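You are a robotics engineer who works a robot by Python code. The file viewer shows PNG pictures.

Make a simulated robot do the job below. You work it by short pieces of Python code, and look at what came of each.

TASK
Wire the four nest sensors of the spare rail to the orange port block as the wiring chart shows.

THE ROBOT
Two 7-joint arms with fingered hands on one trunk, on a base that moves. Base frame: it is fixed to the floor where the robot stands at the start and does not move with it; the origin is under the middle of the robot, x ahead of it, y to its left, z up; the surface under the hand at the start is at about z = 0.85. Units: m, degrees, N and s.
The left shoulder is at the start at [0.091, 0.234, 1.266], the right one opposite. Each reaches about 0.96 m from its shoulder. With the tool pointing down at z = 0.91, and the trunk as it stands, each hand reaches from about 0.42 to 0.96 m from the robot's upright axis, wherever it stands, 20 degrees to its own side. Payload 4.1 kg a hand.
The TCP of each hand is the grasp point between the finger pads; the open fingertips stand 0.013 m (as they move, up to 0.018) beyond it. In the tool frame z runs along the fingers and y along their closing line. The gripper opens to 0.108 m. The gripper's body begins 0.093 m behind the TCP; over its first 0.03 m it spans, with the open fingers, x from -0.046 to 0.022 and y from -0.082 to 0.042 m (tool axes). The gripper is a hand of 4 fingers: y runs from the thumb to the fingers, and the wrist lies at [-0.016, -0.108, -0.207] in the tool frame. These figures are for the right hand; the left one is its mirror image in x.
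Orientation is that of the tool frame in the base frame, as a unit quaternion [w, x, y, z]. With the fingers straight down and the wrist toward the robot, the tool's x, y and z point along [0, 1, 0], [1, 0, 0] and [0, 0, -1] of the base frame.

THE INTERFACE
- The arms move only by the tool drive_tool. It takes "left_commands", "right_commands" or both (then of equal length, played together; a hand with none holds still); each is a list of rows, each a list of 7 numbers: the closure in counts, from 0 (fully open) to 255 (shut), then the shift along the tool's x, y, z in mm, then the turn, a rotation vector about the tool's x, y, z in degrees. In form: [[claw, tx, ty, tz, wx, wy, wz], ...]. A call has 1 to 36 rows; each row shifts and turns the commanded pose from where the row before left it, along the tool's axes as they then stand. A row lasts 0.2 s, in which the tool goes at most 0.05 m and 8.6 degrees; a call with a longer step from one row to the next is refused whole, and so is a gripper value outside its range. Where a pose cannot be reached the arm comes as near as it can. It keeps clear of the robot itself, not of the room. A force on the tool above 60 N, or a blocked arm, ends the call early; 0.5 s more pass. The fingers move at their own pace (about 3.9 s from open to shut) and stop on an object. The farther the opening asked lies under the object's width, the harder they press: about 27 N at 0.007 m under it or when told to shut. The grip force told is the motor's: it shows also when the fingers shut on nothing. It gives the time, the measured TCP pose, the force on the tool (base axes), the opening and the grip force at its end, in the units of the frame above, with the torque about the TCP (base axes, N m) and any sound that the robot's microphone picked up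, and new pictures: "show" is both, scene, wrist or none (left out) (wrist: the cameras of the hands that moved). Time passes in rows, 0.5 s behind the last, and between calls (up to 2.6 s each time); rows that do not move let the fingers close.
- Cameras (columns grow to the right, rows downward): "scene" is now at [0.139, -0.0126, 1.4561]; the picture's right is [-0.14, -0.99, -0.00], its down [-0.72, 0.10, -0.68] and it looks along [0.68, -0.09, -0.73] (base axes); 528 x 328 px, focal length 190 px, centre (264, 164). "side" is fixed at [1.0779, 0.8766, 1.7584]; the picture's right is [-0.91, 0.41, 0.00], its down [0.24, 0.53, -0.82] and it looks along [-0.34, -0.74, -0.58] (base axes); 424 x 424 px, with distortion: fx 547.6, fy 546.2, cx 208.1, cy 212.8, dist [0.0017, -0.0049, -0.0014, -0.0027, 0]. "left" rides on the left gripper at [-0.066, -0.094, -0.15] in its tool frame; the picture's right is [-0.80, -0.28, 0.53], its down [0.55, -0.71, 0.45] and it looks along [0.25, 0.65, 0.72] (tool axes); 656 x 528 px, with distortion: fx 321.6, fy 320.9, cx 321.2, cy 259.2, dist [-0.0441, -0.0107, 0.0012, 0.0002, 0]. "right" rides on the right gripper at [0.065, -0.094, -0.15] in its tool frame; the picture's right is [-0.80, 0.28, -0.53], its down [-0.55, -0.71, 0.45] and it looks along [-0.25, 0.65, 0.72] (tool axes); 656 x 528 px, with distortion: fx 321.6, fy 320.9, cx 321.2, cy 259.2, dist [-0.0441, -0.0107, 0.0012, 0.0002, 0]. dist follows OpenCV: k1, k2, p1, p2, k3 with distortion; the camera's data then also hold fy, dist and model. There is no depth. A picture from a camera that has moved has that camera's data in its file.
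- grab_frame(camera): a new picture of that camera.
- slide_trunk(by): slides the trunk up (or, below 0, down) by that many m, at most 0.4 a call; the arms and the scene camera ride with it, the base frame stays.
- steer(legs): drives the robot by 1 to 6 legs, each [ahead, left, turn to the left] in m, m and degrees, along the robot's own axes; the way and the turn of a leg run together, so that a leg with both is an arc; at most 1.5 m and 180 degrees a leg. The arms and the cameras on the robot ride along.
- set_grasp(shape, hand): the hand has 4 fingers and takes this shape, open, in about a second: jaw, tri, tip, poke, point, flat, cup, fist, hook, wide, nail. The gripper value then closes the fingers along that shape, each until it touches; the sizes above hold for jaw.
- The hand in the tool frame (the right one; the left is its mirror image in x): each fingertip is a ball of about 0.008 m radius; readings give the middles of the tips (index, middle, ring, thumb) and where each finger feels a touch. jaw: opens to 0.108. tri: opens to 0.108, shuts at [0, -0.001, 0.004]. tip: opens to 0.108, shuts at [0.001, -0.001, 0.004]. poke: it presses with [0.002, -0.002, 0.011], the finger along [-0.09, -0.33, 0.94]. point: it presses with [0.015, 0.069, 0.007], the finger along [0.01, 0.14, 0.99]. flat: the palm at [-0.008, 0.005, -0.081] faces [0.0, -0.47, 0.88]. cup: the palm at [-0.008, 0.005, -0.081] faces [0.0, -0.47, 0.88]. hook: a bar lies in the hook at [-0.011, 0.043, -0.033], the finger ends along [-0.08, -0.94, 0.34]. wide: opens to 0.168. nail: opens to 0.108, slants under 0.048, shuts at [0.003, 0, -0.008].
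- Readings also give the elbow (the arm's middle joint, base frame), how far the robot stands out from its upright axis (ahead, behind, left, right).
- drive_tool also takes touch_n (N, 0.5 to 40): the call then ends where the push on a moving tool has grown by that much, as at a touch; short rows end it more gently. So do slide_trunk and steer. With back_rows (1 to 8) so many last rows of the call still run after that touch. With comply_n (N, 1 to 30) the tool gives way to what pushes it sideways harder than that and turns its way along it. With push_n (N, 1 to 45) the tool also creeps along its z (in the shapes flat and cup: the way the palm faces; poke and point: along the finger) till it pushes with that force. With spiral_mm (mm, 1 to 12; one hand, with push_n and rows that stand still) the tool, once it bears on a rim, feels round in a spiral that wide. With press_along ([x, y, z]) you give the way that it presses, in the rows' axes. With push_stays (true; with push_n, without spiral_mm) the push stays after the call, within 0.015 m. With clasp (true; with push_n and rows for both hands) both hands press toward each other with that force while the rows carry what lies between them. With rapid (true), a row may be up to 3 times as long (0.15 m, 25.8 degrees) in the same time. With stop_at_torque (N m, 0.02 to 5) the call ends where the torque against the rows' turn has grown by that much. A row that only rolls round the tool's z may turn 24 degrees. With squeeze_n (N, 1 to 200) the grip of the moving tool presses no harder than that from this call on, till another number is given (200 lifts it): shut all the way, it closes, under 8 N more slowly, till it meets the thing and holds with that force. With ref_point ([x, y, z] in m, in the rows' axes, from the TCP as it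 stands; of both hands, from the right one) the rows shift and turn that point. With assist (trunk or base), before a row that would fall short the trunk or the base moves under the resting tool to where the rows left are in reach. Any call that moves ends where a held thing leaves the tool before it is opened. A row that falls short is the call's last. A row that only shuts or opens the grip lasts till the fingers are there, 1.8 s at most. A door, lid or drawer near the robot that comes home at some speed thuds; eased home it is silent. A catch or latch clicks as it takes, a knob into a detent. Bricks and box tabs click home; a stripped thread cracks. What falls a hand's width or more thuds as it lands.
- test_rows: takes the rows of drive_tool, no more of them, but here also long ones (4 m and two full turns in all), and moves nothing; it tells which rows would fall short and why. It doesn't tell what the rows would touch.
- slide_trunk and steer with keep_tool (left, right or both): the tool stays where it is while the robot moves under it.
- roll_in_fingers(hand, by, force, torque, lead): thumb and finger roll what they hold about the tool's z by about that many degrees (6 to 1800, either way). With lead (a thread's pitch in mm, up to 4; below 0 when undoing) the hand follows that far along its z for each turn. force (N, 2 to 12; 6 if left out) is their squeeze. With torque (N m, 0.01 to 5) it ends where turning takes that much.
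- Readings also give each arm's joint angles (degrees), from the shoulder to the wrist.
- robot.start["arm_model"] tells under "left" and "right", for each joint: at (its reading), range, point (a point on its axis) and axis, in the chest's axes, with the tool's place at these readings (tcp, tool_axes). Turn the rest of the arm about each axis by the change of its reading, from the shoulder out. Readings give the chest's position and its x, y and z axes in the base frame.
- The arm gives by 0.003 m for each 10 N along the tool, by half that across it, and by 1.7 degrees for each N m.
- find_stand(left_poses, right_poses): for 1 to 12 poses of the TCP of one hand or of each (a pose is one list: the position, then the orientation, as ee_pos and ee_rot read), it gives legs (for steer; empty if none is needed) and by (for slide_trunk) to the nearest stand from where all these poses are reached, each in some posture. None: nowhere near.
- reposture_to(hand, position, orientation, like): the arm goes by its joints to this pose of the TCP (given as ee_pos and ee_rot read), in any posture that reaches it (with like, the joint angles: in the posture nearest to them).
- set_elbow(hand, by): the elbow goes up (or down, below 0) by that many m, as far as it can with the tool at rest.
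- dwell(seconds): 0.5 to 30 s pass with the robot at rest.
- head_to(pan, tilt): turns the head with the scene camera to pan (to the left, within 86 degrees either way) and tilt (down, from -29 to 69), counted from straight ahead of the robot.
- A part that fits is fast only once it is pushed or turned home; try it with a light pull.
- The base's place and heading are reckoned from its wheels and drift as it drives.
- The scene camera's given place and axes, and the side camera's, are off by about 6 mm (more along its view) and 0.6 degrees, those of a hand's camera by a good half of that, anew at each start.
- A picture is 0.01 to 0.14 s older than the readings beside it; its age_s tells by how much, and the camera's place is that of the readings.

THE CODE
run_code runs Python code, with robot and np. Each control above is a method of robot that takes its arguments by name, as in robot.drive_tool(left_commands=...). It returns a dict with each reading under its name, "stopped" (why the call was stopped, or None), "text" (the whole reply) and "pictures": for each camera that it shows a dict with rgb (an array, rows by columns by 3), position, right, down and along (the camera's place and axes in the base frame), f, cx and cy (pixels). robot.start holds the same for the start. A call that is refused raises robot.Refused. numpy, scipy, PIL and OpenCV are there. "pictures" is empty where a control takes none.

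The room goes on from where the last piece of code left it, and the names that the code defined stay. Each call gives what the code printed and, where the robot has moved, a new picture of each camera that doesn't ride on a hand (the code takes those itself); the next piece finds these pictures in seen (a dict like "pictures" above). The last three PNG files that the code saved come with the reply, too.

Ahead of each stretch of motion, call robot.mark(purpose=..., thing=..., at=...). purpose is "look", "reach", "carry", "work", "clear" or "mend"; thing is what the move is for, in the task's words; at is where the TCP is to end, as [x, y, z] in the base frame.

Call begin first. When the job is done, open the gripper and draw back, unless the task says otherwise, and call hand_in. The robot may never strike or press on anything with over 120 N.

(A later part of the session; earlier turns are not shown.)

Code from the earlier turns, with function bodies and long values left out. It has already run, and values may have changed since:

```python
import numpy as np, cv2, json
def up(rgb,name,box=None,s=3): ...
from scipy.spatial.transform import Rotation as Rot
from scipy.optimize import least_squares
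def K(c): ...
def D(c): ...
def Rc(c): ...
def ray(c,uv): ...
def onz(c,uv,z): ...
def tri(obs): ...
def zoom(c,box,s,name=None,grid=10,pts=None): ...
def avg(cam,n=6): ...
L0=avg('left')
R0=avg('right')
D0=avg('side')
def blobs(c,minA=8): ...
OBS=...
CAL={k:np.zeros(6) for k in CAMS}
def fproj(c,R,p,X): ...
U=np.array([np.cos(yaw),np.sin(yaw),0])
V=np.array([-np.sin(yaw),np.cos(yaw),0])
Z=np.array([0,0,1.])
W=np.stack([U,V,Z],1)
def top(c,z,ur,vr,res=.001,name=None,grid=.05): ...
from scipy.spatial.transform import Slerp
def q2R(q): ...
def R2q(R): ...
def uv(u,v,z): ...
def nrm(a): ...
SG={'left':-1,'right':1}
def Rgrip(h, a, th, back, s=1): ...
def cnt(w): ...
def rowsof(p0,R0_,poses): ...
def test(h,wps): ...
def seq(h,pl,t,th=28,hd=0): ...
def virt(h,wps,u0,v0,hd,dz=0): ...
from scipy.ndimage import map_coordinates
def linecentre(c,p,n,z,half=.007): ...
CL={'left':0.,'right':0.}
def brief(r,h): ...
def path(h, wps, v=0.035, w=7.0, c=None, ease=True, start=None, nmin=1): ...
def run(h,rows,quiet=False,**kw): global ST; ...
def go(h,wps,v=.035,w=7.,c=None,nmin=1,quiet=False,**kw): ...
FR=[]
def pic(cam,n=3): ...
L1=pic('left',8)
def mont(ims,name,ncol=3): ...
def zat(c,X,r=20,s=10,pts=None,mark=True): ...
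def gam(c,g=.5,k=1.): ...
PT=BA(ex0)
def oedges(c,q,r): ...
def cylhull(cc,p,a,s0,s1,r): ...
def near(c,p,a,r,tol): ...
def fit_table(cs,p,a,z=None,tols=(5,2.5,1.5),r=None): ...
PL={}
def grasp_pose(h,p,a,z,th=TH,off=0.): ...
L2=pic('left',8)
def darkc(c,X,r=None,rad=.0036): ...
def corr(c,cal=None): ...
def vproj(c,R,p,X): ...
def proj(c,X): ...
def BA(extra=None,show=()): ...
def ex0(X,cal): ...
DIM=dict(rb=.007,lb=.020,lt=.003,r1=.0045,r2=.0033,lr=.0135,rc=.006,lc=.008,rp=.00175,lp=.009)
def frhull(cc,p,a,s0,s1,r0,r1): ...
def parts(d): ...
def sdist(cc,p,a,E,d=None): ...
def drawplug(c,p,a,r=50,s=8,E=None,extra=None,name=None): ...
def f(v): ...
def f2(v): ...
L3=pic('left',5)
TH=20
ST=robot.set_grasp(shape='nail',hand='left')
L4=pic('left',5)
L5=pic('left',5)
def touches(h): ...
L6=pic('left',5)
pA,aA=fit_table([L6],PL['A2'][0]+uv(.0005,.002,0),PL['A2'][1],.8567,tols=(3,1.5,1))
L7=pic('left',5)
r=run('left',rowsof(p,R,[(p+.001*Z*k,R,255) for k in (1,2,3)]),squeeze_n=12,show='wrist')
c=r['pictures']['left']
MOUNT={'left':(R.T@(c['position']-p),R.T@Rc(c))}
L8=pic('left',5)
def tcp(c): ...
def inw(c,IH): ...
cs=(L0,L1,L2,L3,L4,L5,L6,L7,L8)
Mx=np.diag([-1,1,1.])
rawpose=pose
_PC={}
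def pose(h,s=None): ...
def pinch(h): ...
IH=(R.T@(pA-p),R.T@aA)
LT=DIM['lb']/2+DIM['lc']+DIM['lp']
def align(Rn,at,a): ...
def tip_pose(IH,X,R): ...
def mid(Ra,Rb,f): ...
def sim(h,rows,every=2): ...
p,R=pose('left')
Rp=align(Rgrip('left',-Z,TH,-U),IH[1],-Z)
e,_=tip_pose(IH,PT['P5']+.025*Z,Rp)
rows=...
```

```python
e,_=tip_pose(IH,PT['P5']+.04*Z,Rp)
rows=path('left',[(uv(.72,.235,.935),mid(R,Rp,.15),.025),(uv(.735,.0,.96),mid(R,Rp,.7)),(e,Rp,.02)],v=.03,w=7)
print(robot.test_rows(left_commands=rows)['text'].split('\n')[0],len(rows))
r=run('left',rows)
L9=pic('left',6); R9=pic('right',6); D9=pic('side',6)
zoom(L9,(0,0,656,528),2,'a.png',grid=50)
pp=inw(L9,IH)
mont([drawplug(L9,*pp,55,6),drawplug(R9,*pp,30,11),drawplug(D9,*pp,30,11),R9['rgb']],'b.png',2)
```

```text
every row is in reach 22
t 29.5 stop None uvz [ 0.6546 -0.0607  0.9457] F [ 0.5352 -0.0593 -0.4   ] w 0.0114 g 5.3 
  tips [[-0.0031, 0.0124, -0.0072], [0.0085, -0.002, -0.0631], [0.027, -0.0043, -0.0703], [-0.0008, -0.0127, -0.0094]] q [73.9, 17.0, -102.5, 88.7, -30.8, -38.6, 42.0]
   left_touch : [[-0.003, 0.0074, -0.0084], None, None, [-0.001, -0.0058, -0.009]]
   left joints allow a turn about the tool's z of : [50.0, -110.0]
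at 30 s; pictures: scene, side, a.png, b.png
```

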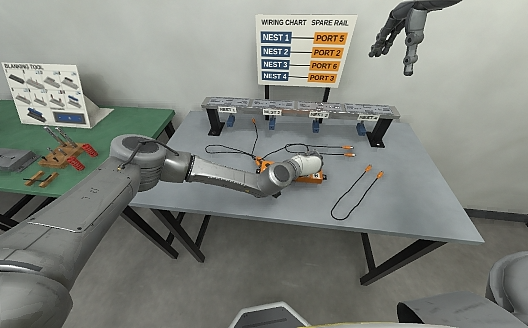

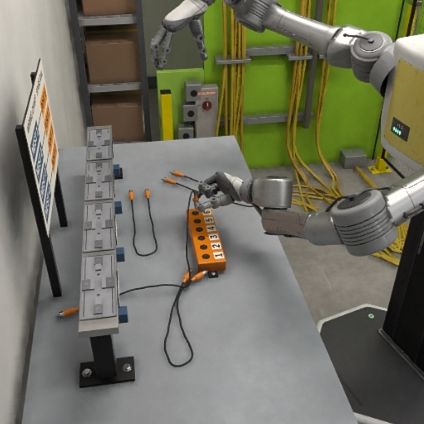

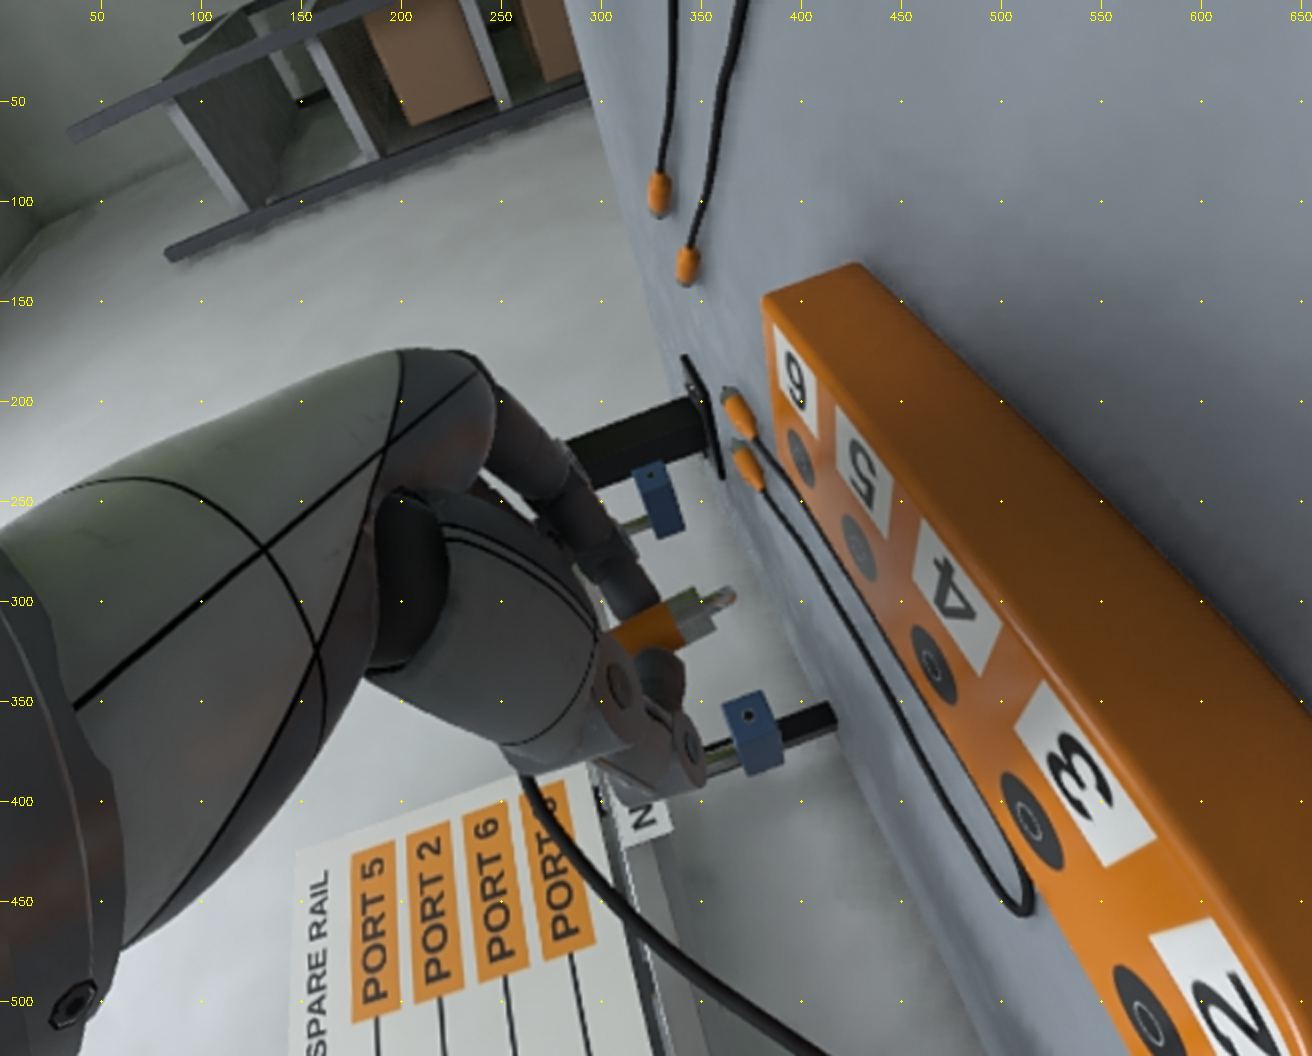

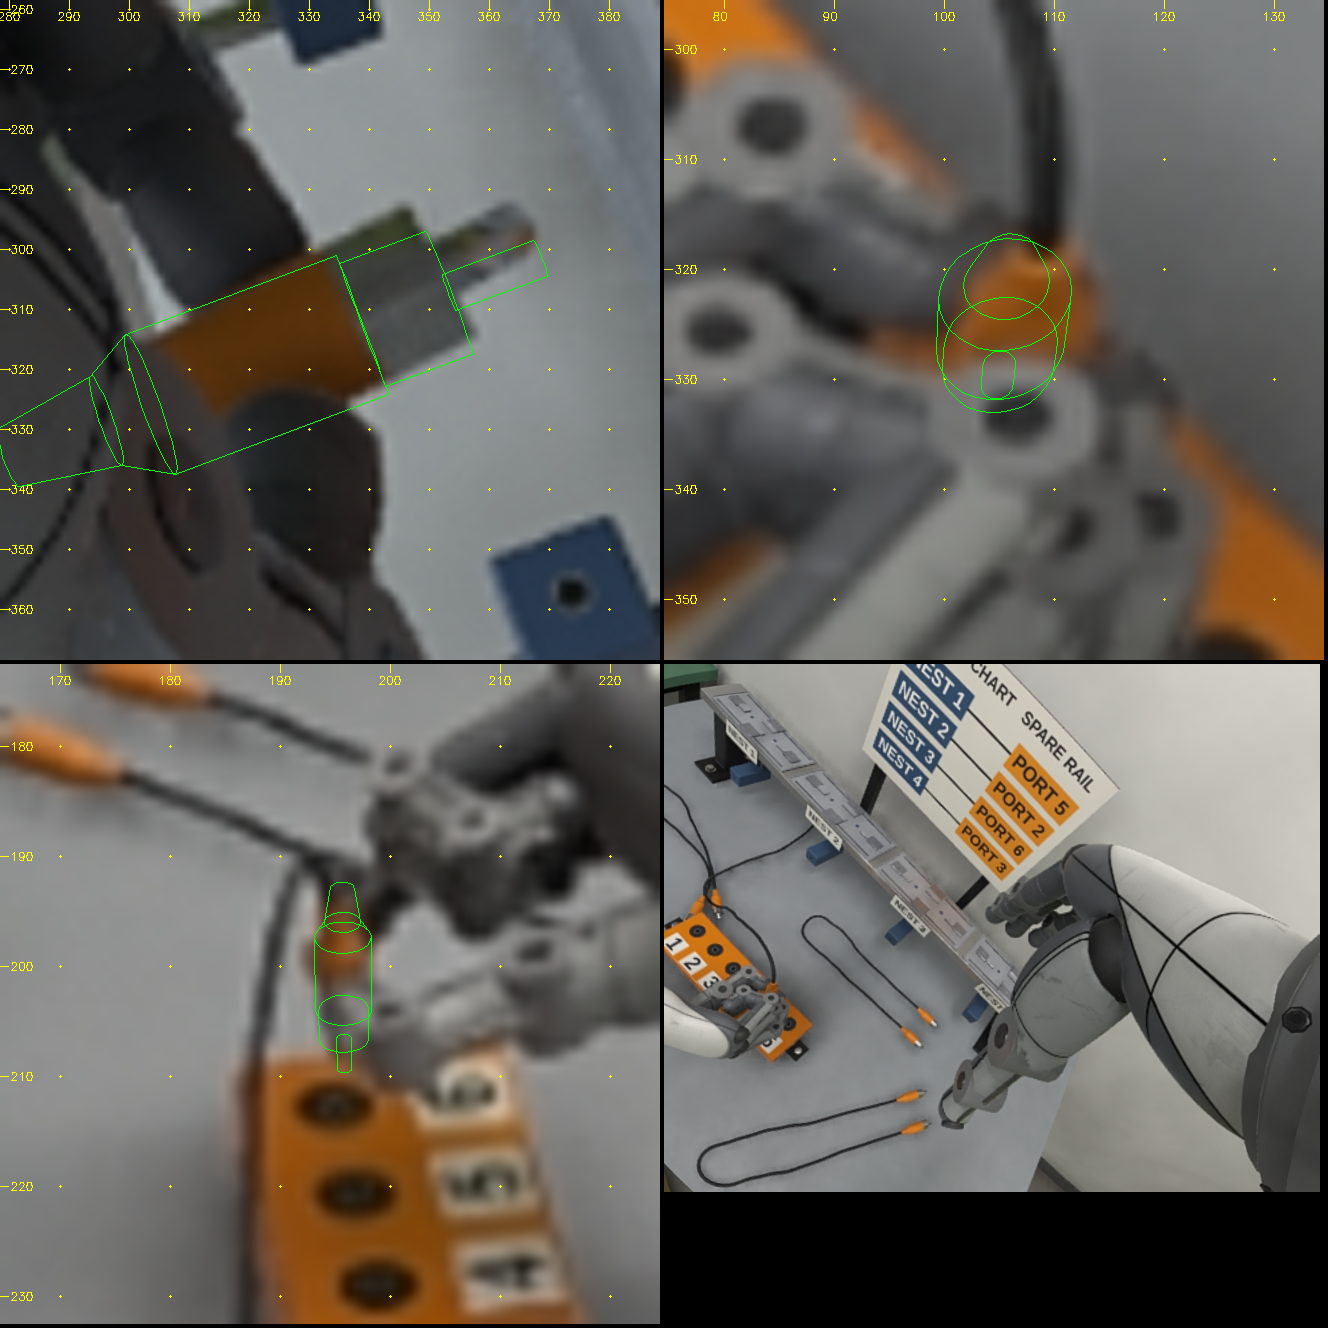

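```python
def disc(c,X,rad=.0095):
    # fit the dark disc round a port; returns the pixel of its centre
    cc=corr(c); im=c['rgb'].astype(np.float32); o=im[...,0]-im[...,2]; X=X.copy(); off=np.zeros(2)
    t=np.linspace(0,2*np.pi,60,endpoint=False); ring=np.cos(t)[:,None]*U+np.sin(t)[:,None]*V
    for it in range(4):
        q=proj(cc,X+rad*ring)+off; tg=np.roll(q,-1,0)-np.roll(q,1,0); n=np.stack([tg[:,1],-tg[:,0]],1); n/=np.linalg.norm(n,axis=1)[:,None]
        n*=np.sign(((q-q.mean(0))*n).sum(1))[:,None]; hw=5 if it==0 else 2.5; s=np.linspace(-hw,hw,41); d=[];ok=[]
        for qi,ni in zip(q,n):
            pp=qi+s[:,None]*ni; g=map_coordinates(im[...,0],[pp[:,1],pp[:,0]],order=1,mode='nearest'); dg=np.clip(np.gradient(g),0,None)**2
            d.append((dg*s).sum()/max(dg.sum(),1e-9)); ok.append(g[-6:].mean()-g.min()>22)
        d=np.array(d);ok=np.array(ok)
        if ok.sum()<25: return None
        J=np.c_[n,((q-q.mean(0))*n).sum(1)][ok]
        x=least_squares(lambda x:J@x-d[ok],np.zeros(3),loss='cauchy',f_scale=.5).x; off+=x[:2]; rad*=1+np.clip(x[2],-.05,.05)
    return proj(cc,X)[0]+off
ims=[]
for n in ('P2','P3','P4','P5','P6'):
    q=disc(L9,PT[n]); print(n,q,q-proj(corr(L9),PT[n])[0]); OBS[n].append((L9,q,.3)); ims.append(zoom(gam(L9,.7),(q[0]-25,q[1]-25,q[0]+25,q[1]+25),6,pts=[q]))
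for n in ('N3','N4'):
    q=darkc(L9,PT[n]); print(n,q,q-proj(corr(L9),PT[n])[0]); OBS[n].append((L9,q,.25)); ims.append(zoom(gam(L9,.7),(q[0]-15,q[1]-15,q[0]+15,q[1]+15),10,pts=[q]))
mont(ims,'a.png',4)
BA(ex0,('N1','N2','N3','N4','P2','P5','P6')); print(L9['nu']*1e3)
zoom(gam(R9,.8),(0,100,200,280),6,'b.png',grid=20); zoom(D9,(50,180,240,380),6,'c.png',grid=20);
```

```text
Traceback (most recent call last):
  File "code25", line 19, in <module>
    q=disc(L9,PT[n]); print(n,q,q-proj(corr(L9),PT[n])[0]); OBS[n].append((L9,q,.3)); ims.append(zoom(gam(L9,.7),(q[0]-25,q[1]-25,q[0]+25,q[1]+25),6,pts=[q]))
                                ~^~~~~~~~~~~~~~~~~~~~~~~~
TypeError: unsupported operand type(s) for -: 'NoneType' and 'float'
at 30 s; pictures: none, as the robot has not moved
```

```python
ims=[]
for n in ('P2','P3','P4','P5','P6'):
    q0=proj(corr(L9),PT[n])[0]; q=disc(L9,PT[n]); print(n,q0,q)
    ims.append(zoom(gam(L9,.7),(q0[0]-25,q0[1]-25,q0[0]+25,q0[1]+25),7,pts=[q0]+([q] if q is not None else [])))
for n in ('N3','N4'):
    q0=proj(corr(L9),PT[n])[0];q=darkc(L9,PT[n]); print(n,q,q-q0); ims.append(zoom(gam(L9,.7),(q[0]-15,q[1]-15,q[0]+15,q[1]+15),11,pts=[q,q0]))
mont(ims,'a.png',4)
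zoom(gam(R9,.8),(0,100,200,280),6,'b.png',grid=20); zoom(D9,(50,180,240,380),6,'c.png',grid=20);
```

```text
P2 [582.1665 506.8973] None
P3 [520.8089 405.8057] None
P4 [470.8882 328.0377] None
P5 [432.7276 269.8474] [428.8308 273.5202]
P6 [403.2374 225.4127] [399.9734 228.916 ]
N3 [373.9016 357.1702] [-2.0198  0.0701]
N4 [324.7251 237.3134] [-1.4482  0.7944]
at 30 s; pictures: a.png, b.png, c.png
```

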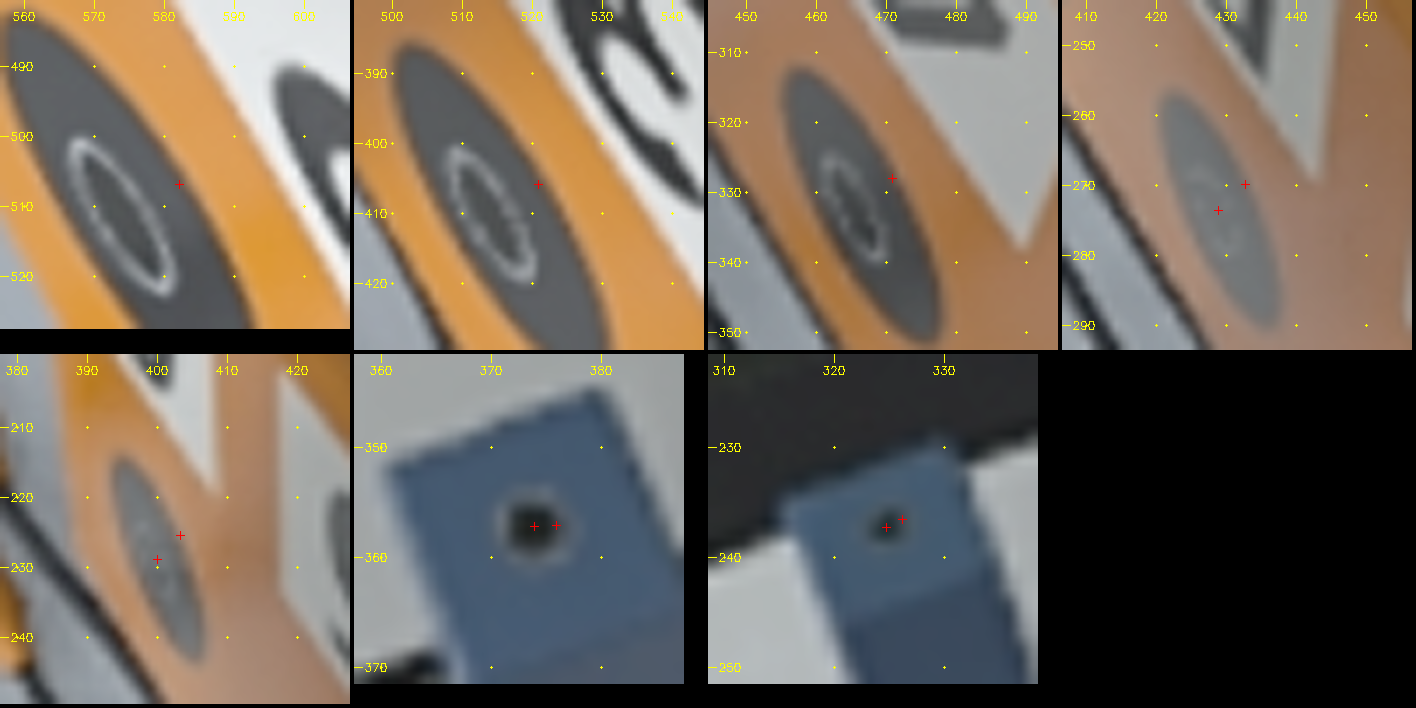

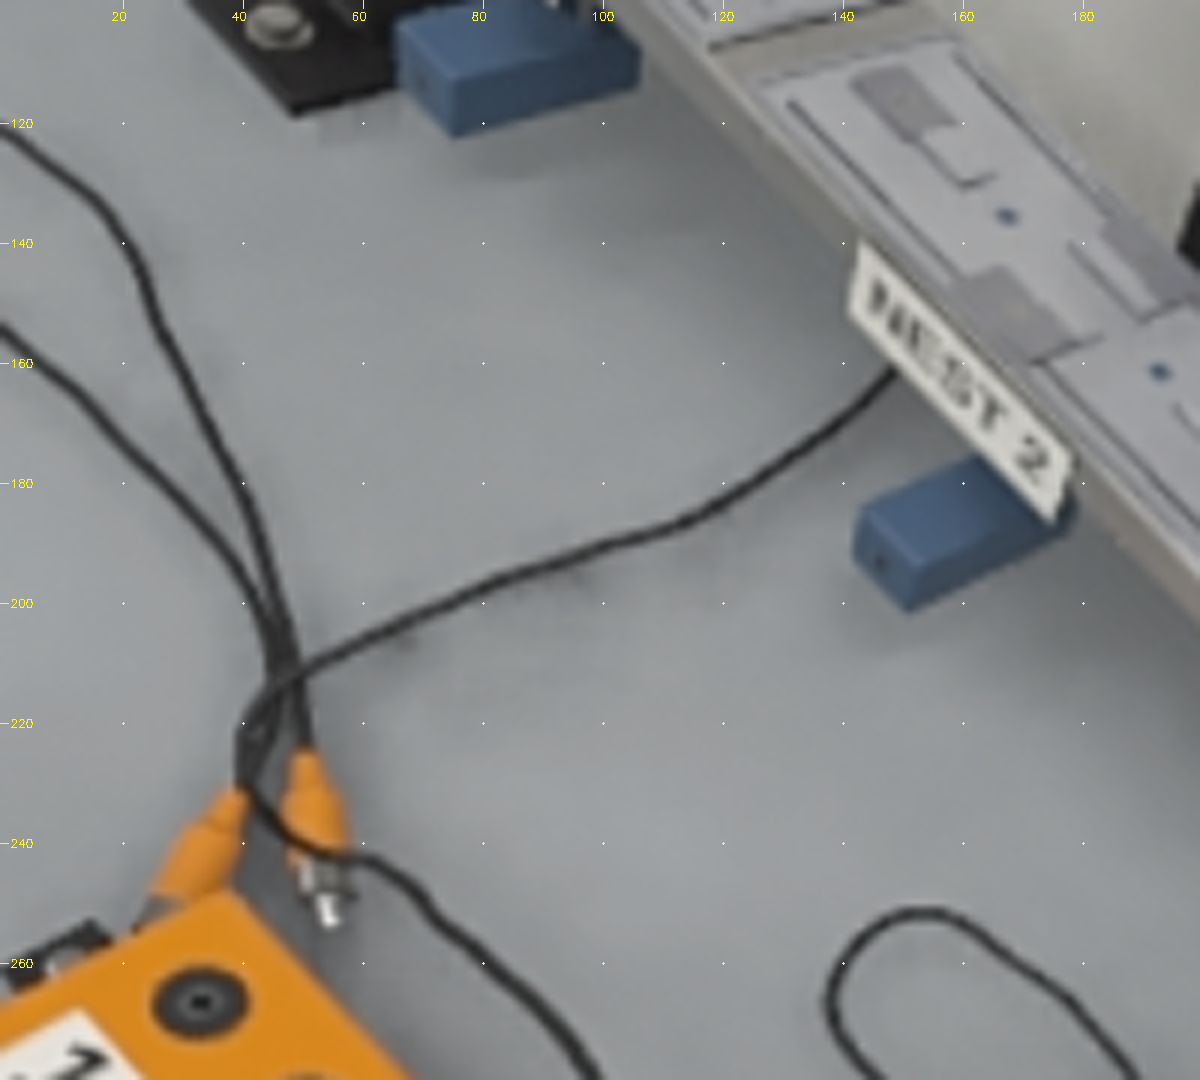

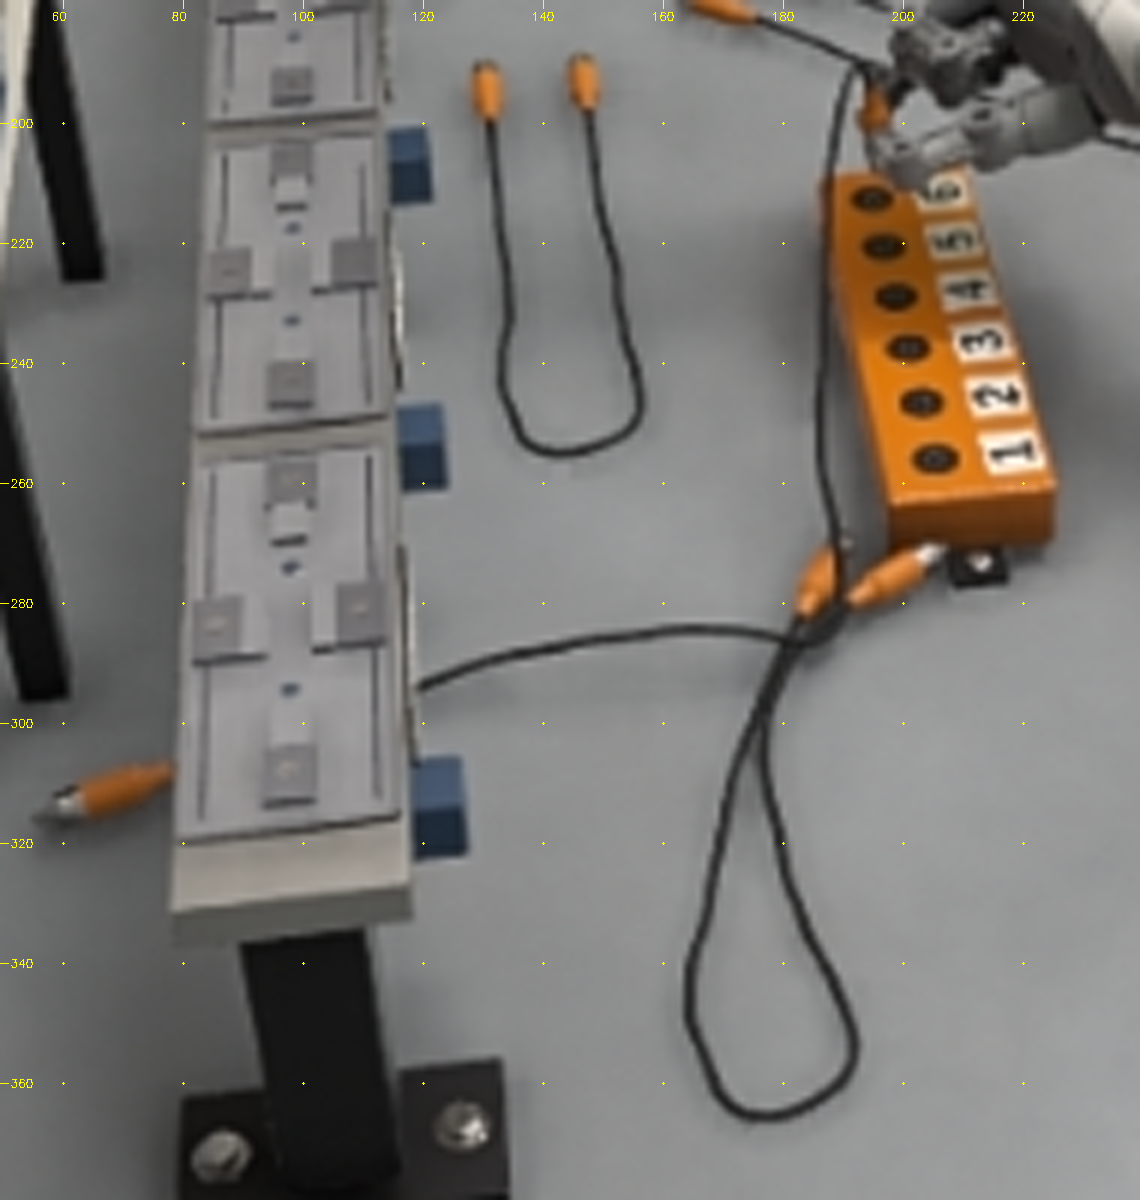

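```python
for n,q in dict(P2=(573.9,511.3),P3=(514.0,409.9),P4=(465.8,331.9),P5=(428.8,273.5),P6=(400.0,228.9),N3=(373.9,357.15),N4=(324.7,237.3)).items(): OBS[n].append((L9,q,.3))
BA(ex0,('N1','N2','N3','N4','P1','P2','P5','P6','A2')); print([c['nu']*1e3 for c in (L0,L1,L2,L9)])
# plug on the bench at the moment of the grasp, with the new calibration
pA,aA=fit_table([L6],pA,aA,.8567,tols=(3,1.5,1)); p,R=tcp(L6); IH=(R.T@(pA-p),R.T@aA); print(IH)
def fit_held(c,IH,others=(),sp=.0007,sa=.05,tols=(4,2,1.2),tip=None):
    # fit in the tool frame; the prior holds the depth along the view
    P0,R=tcp(c); cc=corr(c); p0,a0=inw(c,IH); p,a=p0.copy(),a0.copy(); d=nrm(p0-cc['position'])
    for tol in tols:
        views=[(corr(k),near(k,p,a,k['f']*.03/((p-k['position'])@k['along'])+5,tol)) for k in (c,)+tuple(others)]
        b=nrm(np.cross(a,d)); e=np.cross(a,b); a1=a
        def f(v):
            aa=nrm(a1+30*(v[3]*b+v[4]*e))
            r=[sdist(k,v[:3],aa,E)*.5 for k,E in views]+[[(v[:3]-p0)@d/sp*.4]*8,[(aa-a0)@e/sa*.4]*8]
            if tip is not None: r.append(np.tile(proj(cc,v[:3]+LT*aa)[0]-tip,10))
            return np.concatenate(r)
        s=least_squares(f,list(p)+[0,0],x_scale=.001,loss='soft_l1',f_scale=.3); p=s.x[:3]; a=nrm(a1+30*(s.x[3]*b+s.x[4]*e))
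    return R.T@(p-P0),R.T@a
I9=fit_held(L9,IH); print(I9)
pp=inw(L9,I9); print('tip',(pp[0]+LT*pp[1])@W,'axis',pp[1]@W,'P5',PT['P5']@W)
R9['nu']=R0['nu'];D9['nu']=D0['nu']
for n in ('P1','P2','P3'): print(disc(R9,PT[n])-proj(corr(R9),PT[n])[0], R9['position']-R0['position'])
mont([drawplug(gam(L9,.7),*pp,45,7),drawplug(gam(R9,.8),*pp,20,16),drawplug(D9,*pp,20,16),zoom(gam(L9,.7),(320,280,380,340),10)],'b.png',2)
```

```text
cost 28.7
left [-0.3 -1.3  2.1] [-0.08 -0.16  0.03] [1.  0.7 1.3]
right [ 1.  -1.4 -2.4] [ 0.01  0.06 -0.22] [1.6 1.5 1.9]
A2 [0.7027 0.2915 0.8579] [1.2 1.1 1.4] [(-0.1, -0.3), (-0.2, -0.2), (0.4, 0.4), (0.2, -0.6), (-0.1, 0.7)]
N1 [0.8435 0.2937 0.9198] [1.4 1.1 1.1] [(0.4, 0.0), (0.3, -0.4), (-0.6, 0.3), (0.1, 0.0), (0.0, -0.1)]
N2 [0.8436 0.0946 0.9199] [1.3 1.2 1.1] [(-0.1, 0.3), (-0.4, 0.2), (-0.4, 0.6), (0.1, 0.1)]
N3 [ 0.8437 -0.1044  0.9199] [1.3 1.5 1.1] [(0.7, -0.3), (-0.0, 0.3), (0.0, 0.5)]
N4 [ 0.8438 -0.3033  0.9199] [1.4 1.9 1.1] [(0.7, 0.1), (0.4, 0.5), (0.2, -0.3)]
P1 [0.6465 0.0887 0.882 ] [1.1 1.  1. ] [(-0.1, 0.1), (0.1, 0.1), (0.0, -0.1), (-0.1, -0.0)]
P2 [0.6466 0.0507 0.882 ] [1.  1.1 1. ] [(-0.2, -0.1), (-0.0, -0.1), (0.0, -0.0), (0.0, -0.1)]
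P5 [ 0.6469 -0.063   0.8819] [1.  1.3 1. ] [(-0.0, -0.1), (0.1, 0.1), (0.0, -0.0), (-0.1, 0.0)]
P6 [ 0.647  -0.1009  0.8819] [1.  1.4 1. ] [(-0.1, -0.4), (0.0, 0.1), (0.1, 0.0), (-0.1, -0.1)]
[array([-0.2232, -0.0982, -0.0281,  0.3096, -0.9258, -0.5077]), array([ 0.091 ,  0.2709,  0.3945, -0.1346,  0.0149,  1.2936]), array([ 0.05  , -0.1448, -0.3267,  0.3761,  0.2186, -0.0716]), array([ 0.0603, -0.0841,  0.0171, -0.7891,  0.2561, -0.5549])]
(array([-0.0023,  0.0028, -0.0067]), array([-0.9396, -0.0194,  0.3418]))
(array([-0.0018,  0.0025, -0.0067]), array([-0.9579,  0.1126,  0.2642]))
tip [ 0.6473 -0.0647  0.9196] axis [-0.0744 -0.1309 -0.9886] P5 [ 0.6469 -0.063   0.8819]
[1.5533 0.7689] [ 0.0001 -0.0021  0.0012]
[1.5523 0.8078] [ 0.0001 -0.0021  0.0012]
[1.358  0.6134] [ 0.0001 -0.0021  0.0012]
at 30 s; pictures: b.png
```

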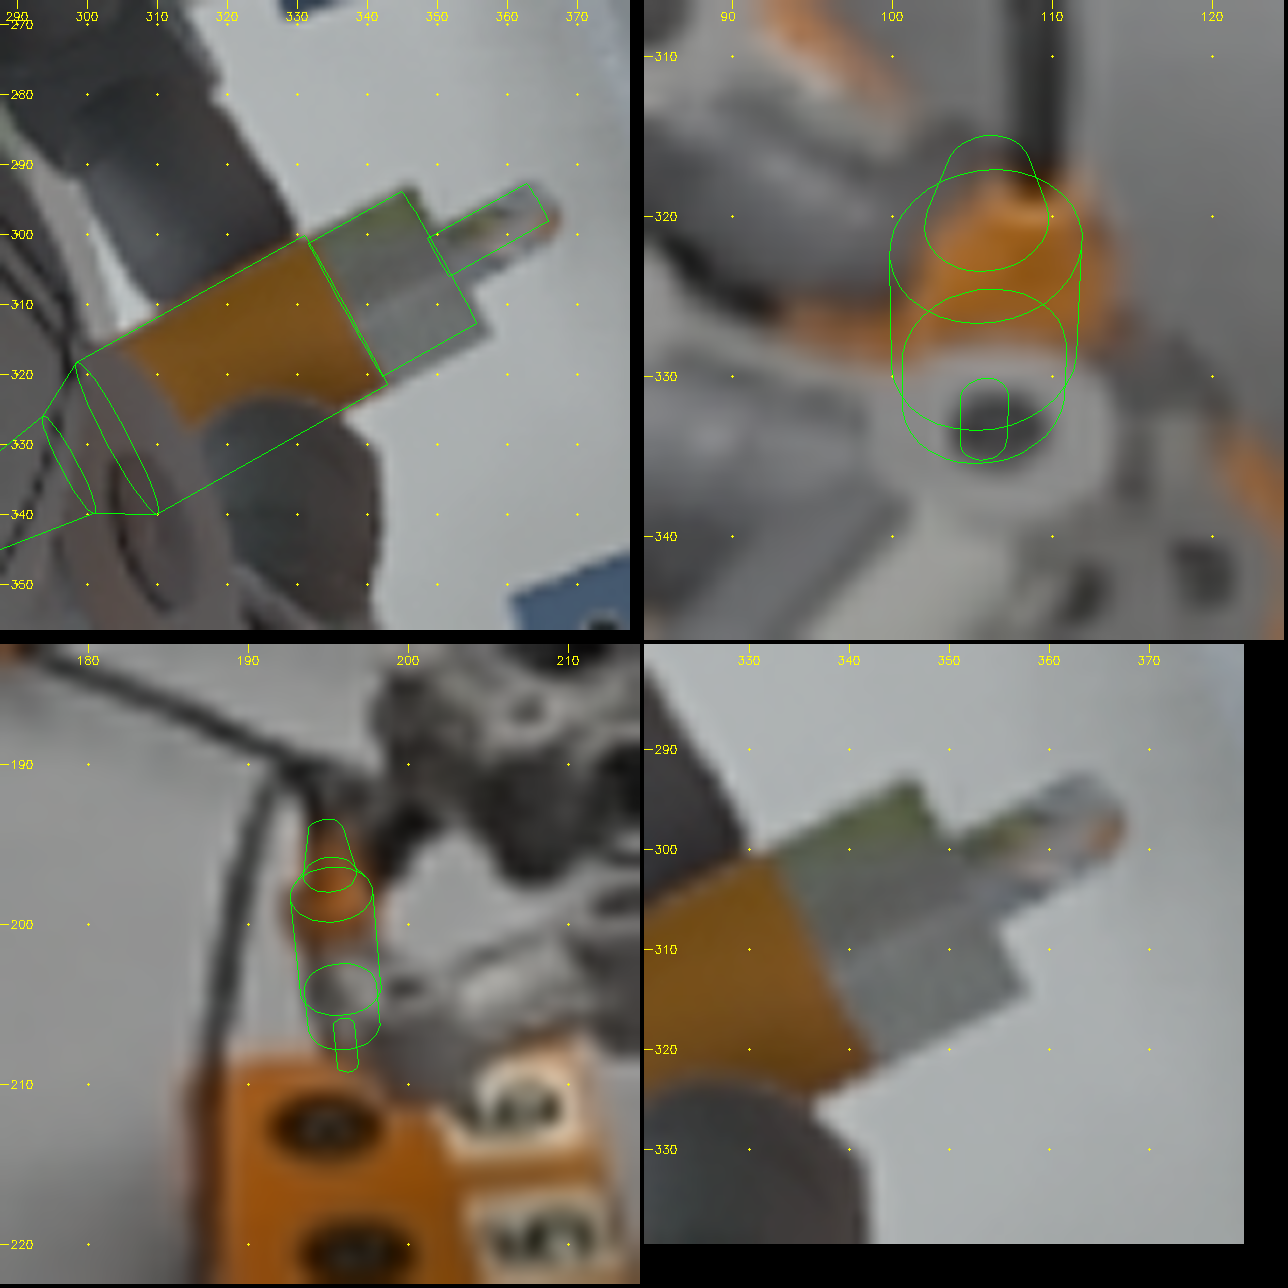

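```python
DIM.update(rb=.007,rc=.0067,rp=.0023,lc=.009,lp=.009); LT=DIM['lb']/2+DIM['lc']+DIM['lp']
I9=fit_held(L9,IH,tip=(365.7,295.9)); print(I9)
p,R=pose('left'); Rp=align(R,I9[1],-Z); e,_=tip_pose(I9,PT['P5']+.004*Z,Rp)
rows=path('left',[(e,Rp)],v=.009,w=3); sim('left',rows,9)
r=run('left',rows)
def look(h,I,T,name='a.png',tip=None,others=('side',),sa=.08):
    c=pic(h,5); I2=fit_held(c,I,tip=tip,sa=sa); pp=inw(c,I2); tp=pp[0]+LT*pp[1]
    print('I',I2,'\n tip-T',np.round((tp-T)@W*1e3,1),'axis',pp[1]@W)
    ims=[drawplug(gam(c,.7),*pp,50,7,extra=[T]),zat(gam(c,.7),pp[0]+.008*pp[1],50,7,mark=False)]
    for o in others:
        k=pic(o,5)
        if o=='side': k['nu']=D0['nu']
        ims.append(drawplug(gam(k,.8),*pp,20,12,extra=[T]))
    mont(ims,name,2); return c,I2
L10,I10=look('left',I9,PT['P5'],others=('side','right'))
for n in ('P3','P4','P6'):
    q=disc(L10,PT[n]); print(n,None if q is None else q-proj(corr(L10),PT[n])[0])
```

```text
(array([-0.0018,  0.0023, -0.0066]), array([-0.9556,  0.1022,  0.2763]))
0 tcp [ 0.656 -0.059  0.943] cam [0.491 0.032 0.93 ] wrist [0.465 0.048 1.026]
4 tcp [ 0.654 -0.061  0.914] cam [0.489 0.031 0.903] wrist [0.458 0.037 0.998]
every row is in reach
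t 31.1 stop None uvz [ 0.6529 -0.0629  0.914 ] F [-0.4018 -0.4226 -0.8   ] w 0.011 g 5.1 
  tips [[-0.0031, 0.0124, -0.0072], [0.0085, -0.002, -0.0631], [0.027, -0.0043, -0.0703], [-0.0008, -0.0127, -0.0094]] q [73.3, 14.0, -106.4, 85.4, -31.0, -41.5, 37.1]
   left_touch : [[-0.0027, 0.0078, -0.0086], None, None, [-0.0008, -0.0071, -0.0089]]
   left joints allow a turn about the tool's z of : [50.0, -110.0]
I (array([-0.0017,  0.0023, -0.0065]), array([-0.9537,  0.1183,  0.2766])) 
 tip-T [ 2.3 -0.8  4.2] axis [ 0.001  -0.0156 -0.9999]
P3 [-0.434  -2.1573]
P4 [ 0.1036 -0.9666]
P6 [-0.2246 -1.3487]
at 38 s; pictures: scene, side, a.png
```

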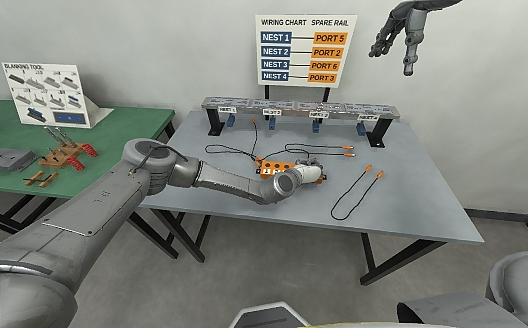

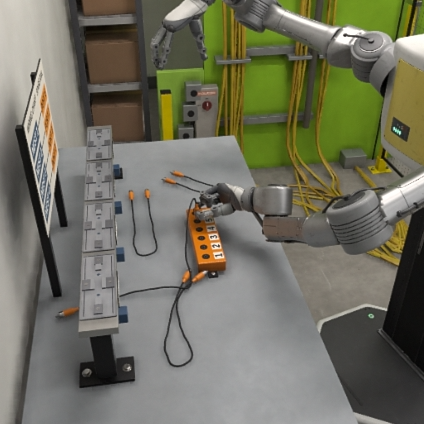

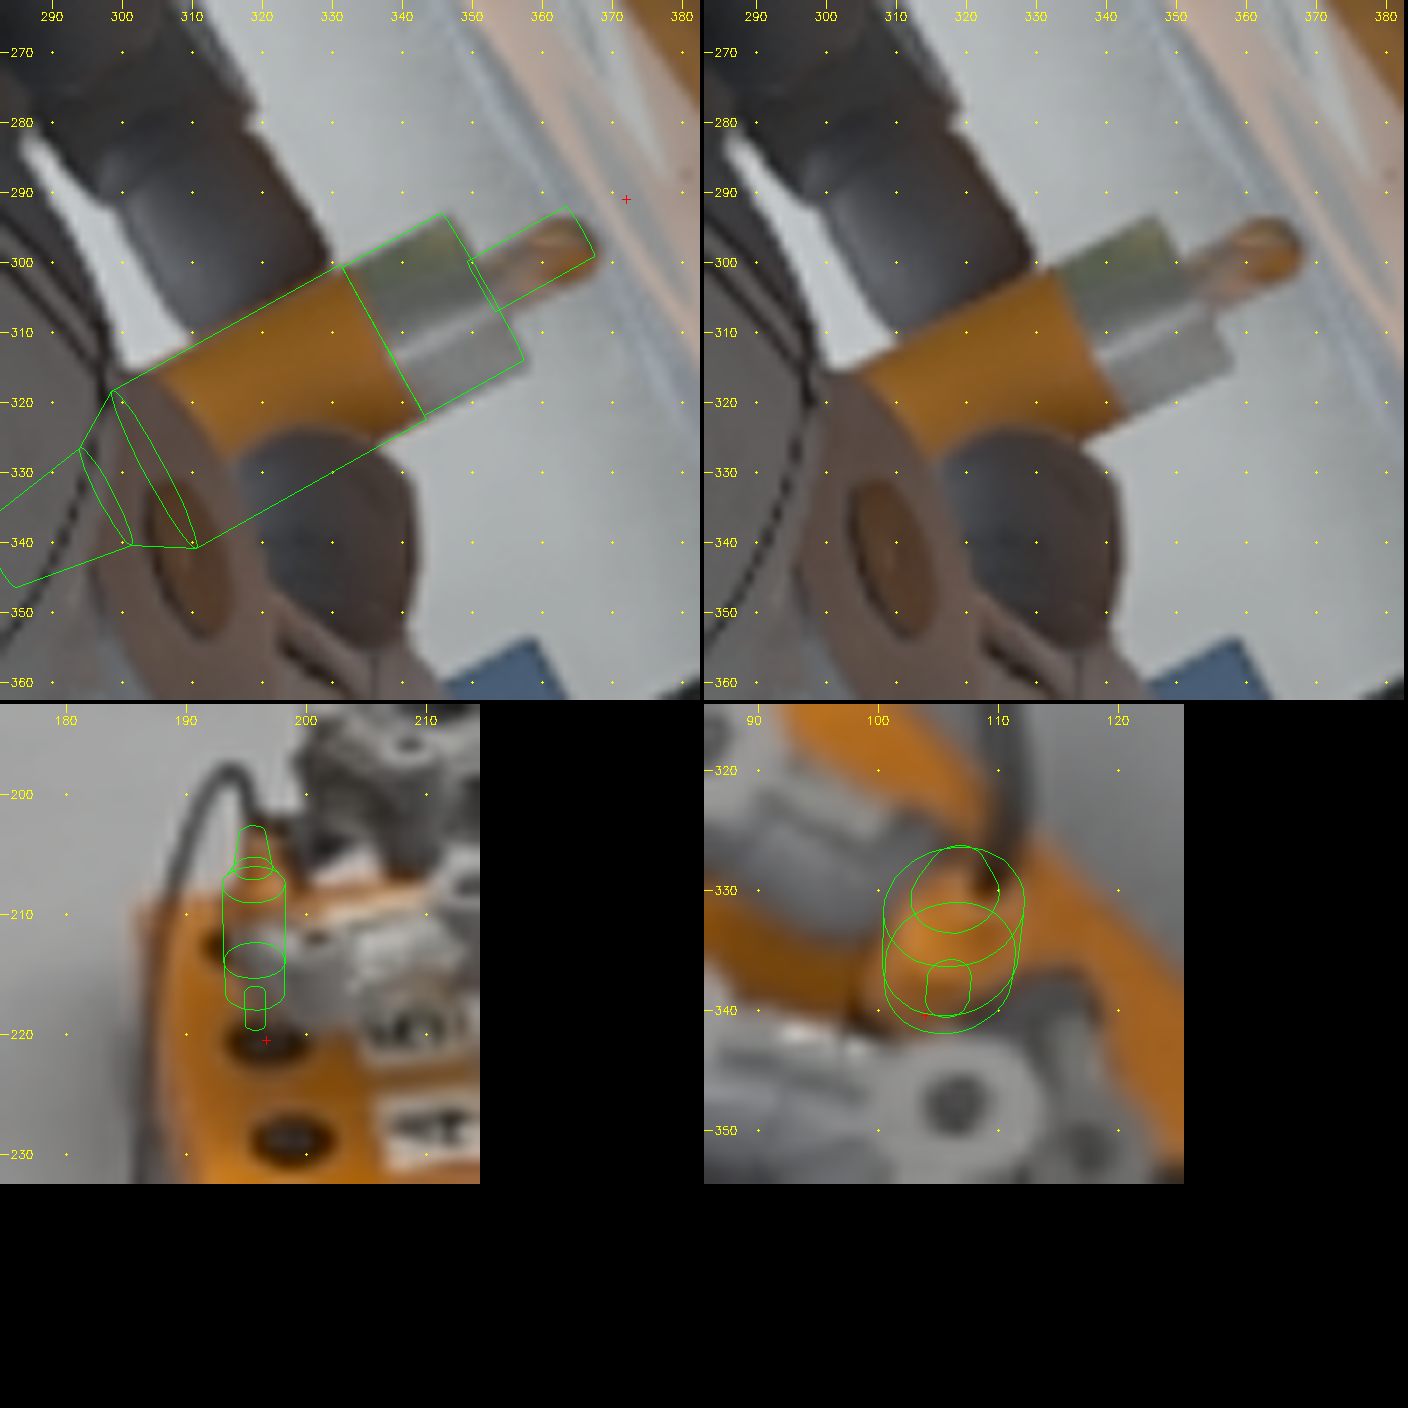

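```python
NUS=np.array([.0009]*3+[.002]*3)
def register(c,obs,show=True):
    R=Rc(c); X=np.array([o[0] for o in obs]); q=np.array([o[1] for o in obs]); s=np.array([o[2] for o in obs])[:,None]
    def f(n):
        e=CAL[c['cam']]+n; return np.concatenate([((vproj(c,R@cv2.Rodrigues(e[3:])[0],c['position']+R@e[:3],X)-q)/s).ravel(),n/NUS/c.get('nus',1)])
    c['nu']=least_squares(f,np.zeros(6),x_scale=.001,loss='soft_l1',f_scale=2).x
    if show: print('reg',c['cam'],np.round((R@c['nu'][:3])@W*1e3,1),np.round(np.degrees(c['nu'][3:]),2),np.round(proj(corr(c),X)-q,1).tolist())
R10=FR[-1];D10=FR[-2]
register(R10,[(PT[n],disc(R10,PT[n]),.2) for n in ('P1','P2','P3') if disc(R10,PT[n]) is not None]+[(PT[n],darkc(R10,PT[n],r=3),.3) for n in ('d2a','d2b','d3a','d3b')])
register(L10,[(PT[n],disc(L10,PT[n]),.6) for n in ('P3','P4','P6')]+[(PT[n],darkc(L10,PT[n]),.3) for n in ('N3','N4')])
I10=fit_held(L10,I9,tip=(366.6,296.8)); pp=inw(L10,I10); print(I10,(pp[0]+LT*pp[1]-PT['P5'])@W*1e3,pp[1]@W)
def stretch(c,q,r,s,pts=None):
    im=c['rgb'][int(q[1]-r):int(q[1]+r),int(q[0]-r):int(q[0]+r)].astype(float); c2=dict(c); lo,hi=np.percentile(im,(3,99)); c2['rgb']=np.clip((c['rgb']-lo)/(hi-lo)*255,0,255).astype(np.uint8); return zoom(c2,(q[0]-r,q[1]-r,q[0]+r,q[1]+r),s,pts=pts)
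sat=dict(L10); o=L10['rgb'].astype(float); sat['rgb']=np.repeat(np.clip((o[...,0]-o[...,2]+10)*4,0,255).astype(np.uint8)[...,None],3,2)
d=nrm(PT['P5']-L10['position']); lat=nrm(np.cross(Z,d))
mont([zoom(sat,(330,230,420,370),5,pts=proj(corr(L10),np.array([PT[n]+k*.0095*lat for n in ('P4','P5','P6') for k in (-1,0,1)]))),drawplug(gam(R10,.8),*pp,22,14,extra=[PT['P5']]),drawplug(gam(D10,.8),*pp,22,14,extra=[PT['P5']]),zat(R10,pp[0],22,14,mark=False)],'a.png',2)
```

```text
reg right [ 0.1  1.5 -1.5] [ 0.03 -0.12  0.03] [[0.0, -0.0], [0.0, -0.1], [0.1, -0.1], [-0.1, 0.2], [-0.2, 0.1], [-0.1, -0.1], [-0.1, 0.1]]
reg left [-0.1  0.4  0.7] [0.06 0.24 0.19] [[0.3, 0.1], [-0.4, -0.4], [-0.4, 0.8], [-0.3, 0.5], [5.6, -11.3]]
(array([-0.0018,  0.0019, -0.0064]), array([-0.9527,  0.0852,  0.2918])) [2.7722 0.5272 4.1497] [ 0.0156  0.0178 -0.9997]
at 38 s; pictures: a.png
```

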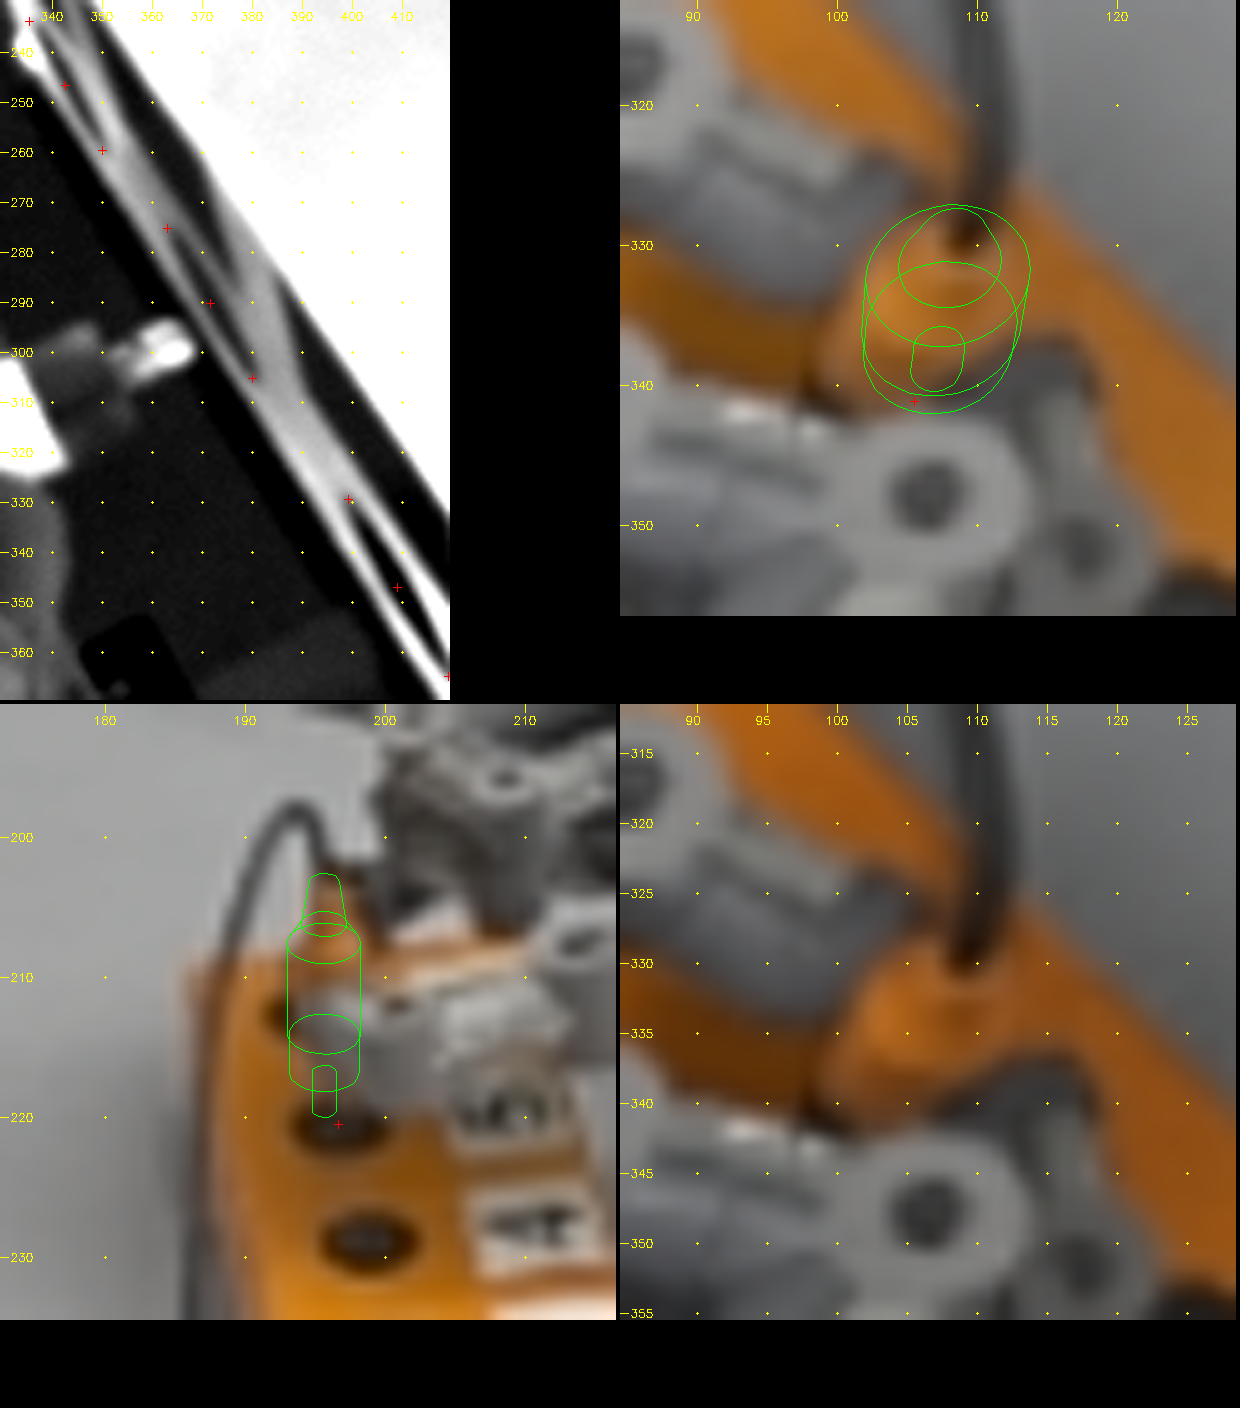

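```python
def rel(h,ds,c=None,**kw):
    R=pose(h)[1]; return run(h,[[CL[h] if c is None else c]+(R.T@(W@np.array(d,float))).tolist()+[0,0,0] for d in ds],**kw)
robot.mark(purpose='work',thing='plug into port 5',at=(pose('left')[0]+uv(-.0024,-.0007,-.013)).tolist())
r=rel('left',[(-1.6,-.5,-.8),(-.8,-.2,-1)]+[(0,0,-1.3)]*8,touch_n=3)
L11,I11=look('left',I10,PT['P5'],others=())
```

```text
t 39.6 stop stopped in row 6 (left hand): the force on the tool changed by as much as was asked; the commanded pose now lies on the row's line, as far along as the tool got uvz [ 0.6517 -0.0634  0.909 ] F [ 0.4389 -0.086   0.5   ] w 0.0102 g 7.6 
  tips [[-0.0019, 0.0122, -0.0086], [0.0085, -0.002, -0.0631], [0.027, -0.0043, -0.0703], [-0.0008, -0.0127, -0.0094]] q [73.3, 13.7, -107.1, 85.2, -31.4, -41.8, 38.0]
   left_touch : [[-0.0032, 0.0073, -0.0068], None, None, [-0.0012, -0.0072, -0.0083]]
   left joints allow a turn about the tool's z of : [50.0, -110.0]
   stopped in row 6 (left hand) : the force on the tool changed by as much as was asked; the commanded pose now lies on the row's line, as far along as the tool got
I (array([-0.0007,  0.0017, -0.0067]), array([-0.9528,  0.1386,  0.2701])) 
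 tip-T [-1.  -1.   0.3] axis [-0.0057 -0.0355 -0.9994]
at 40 s; pictures: scene, side, a.png
```

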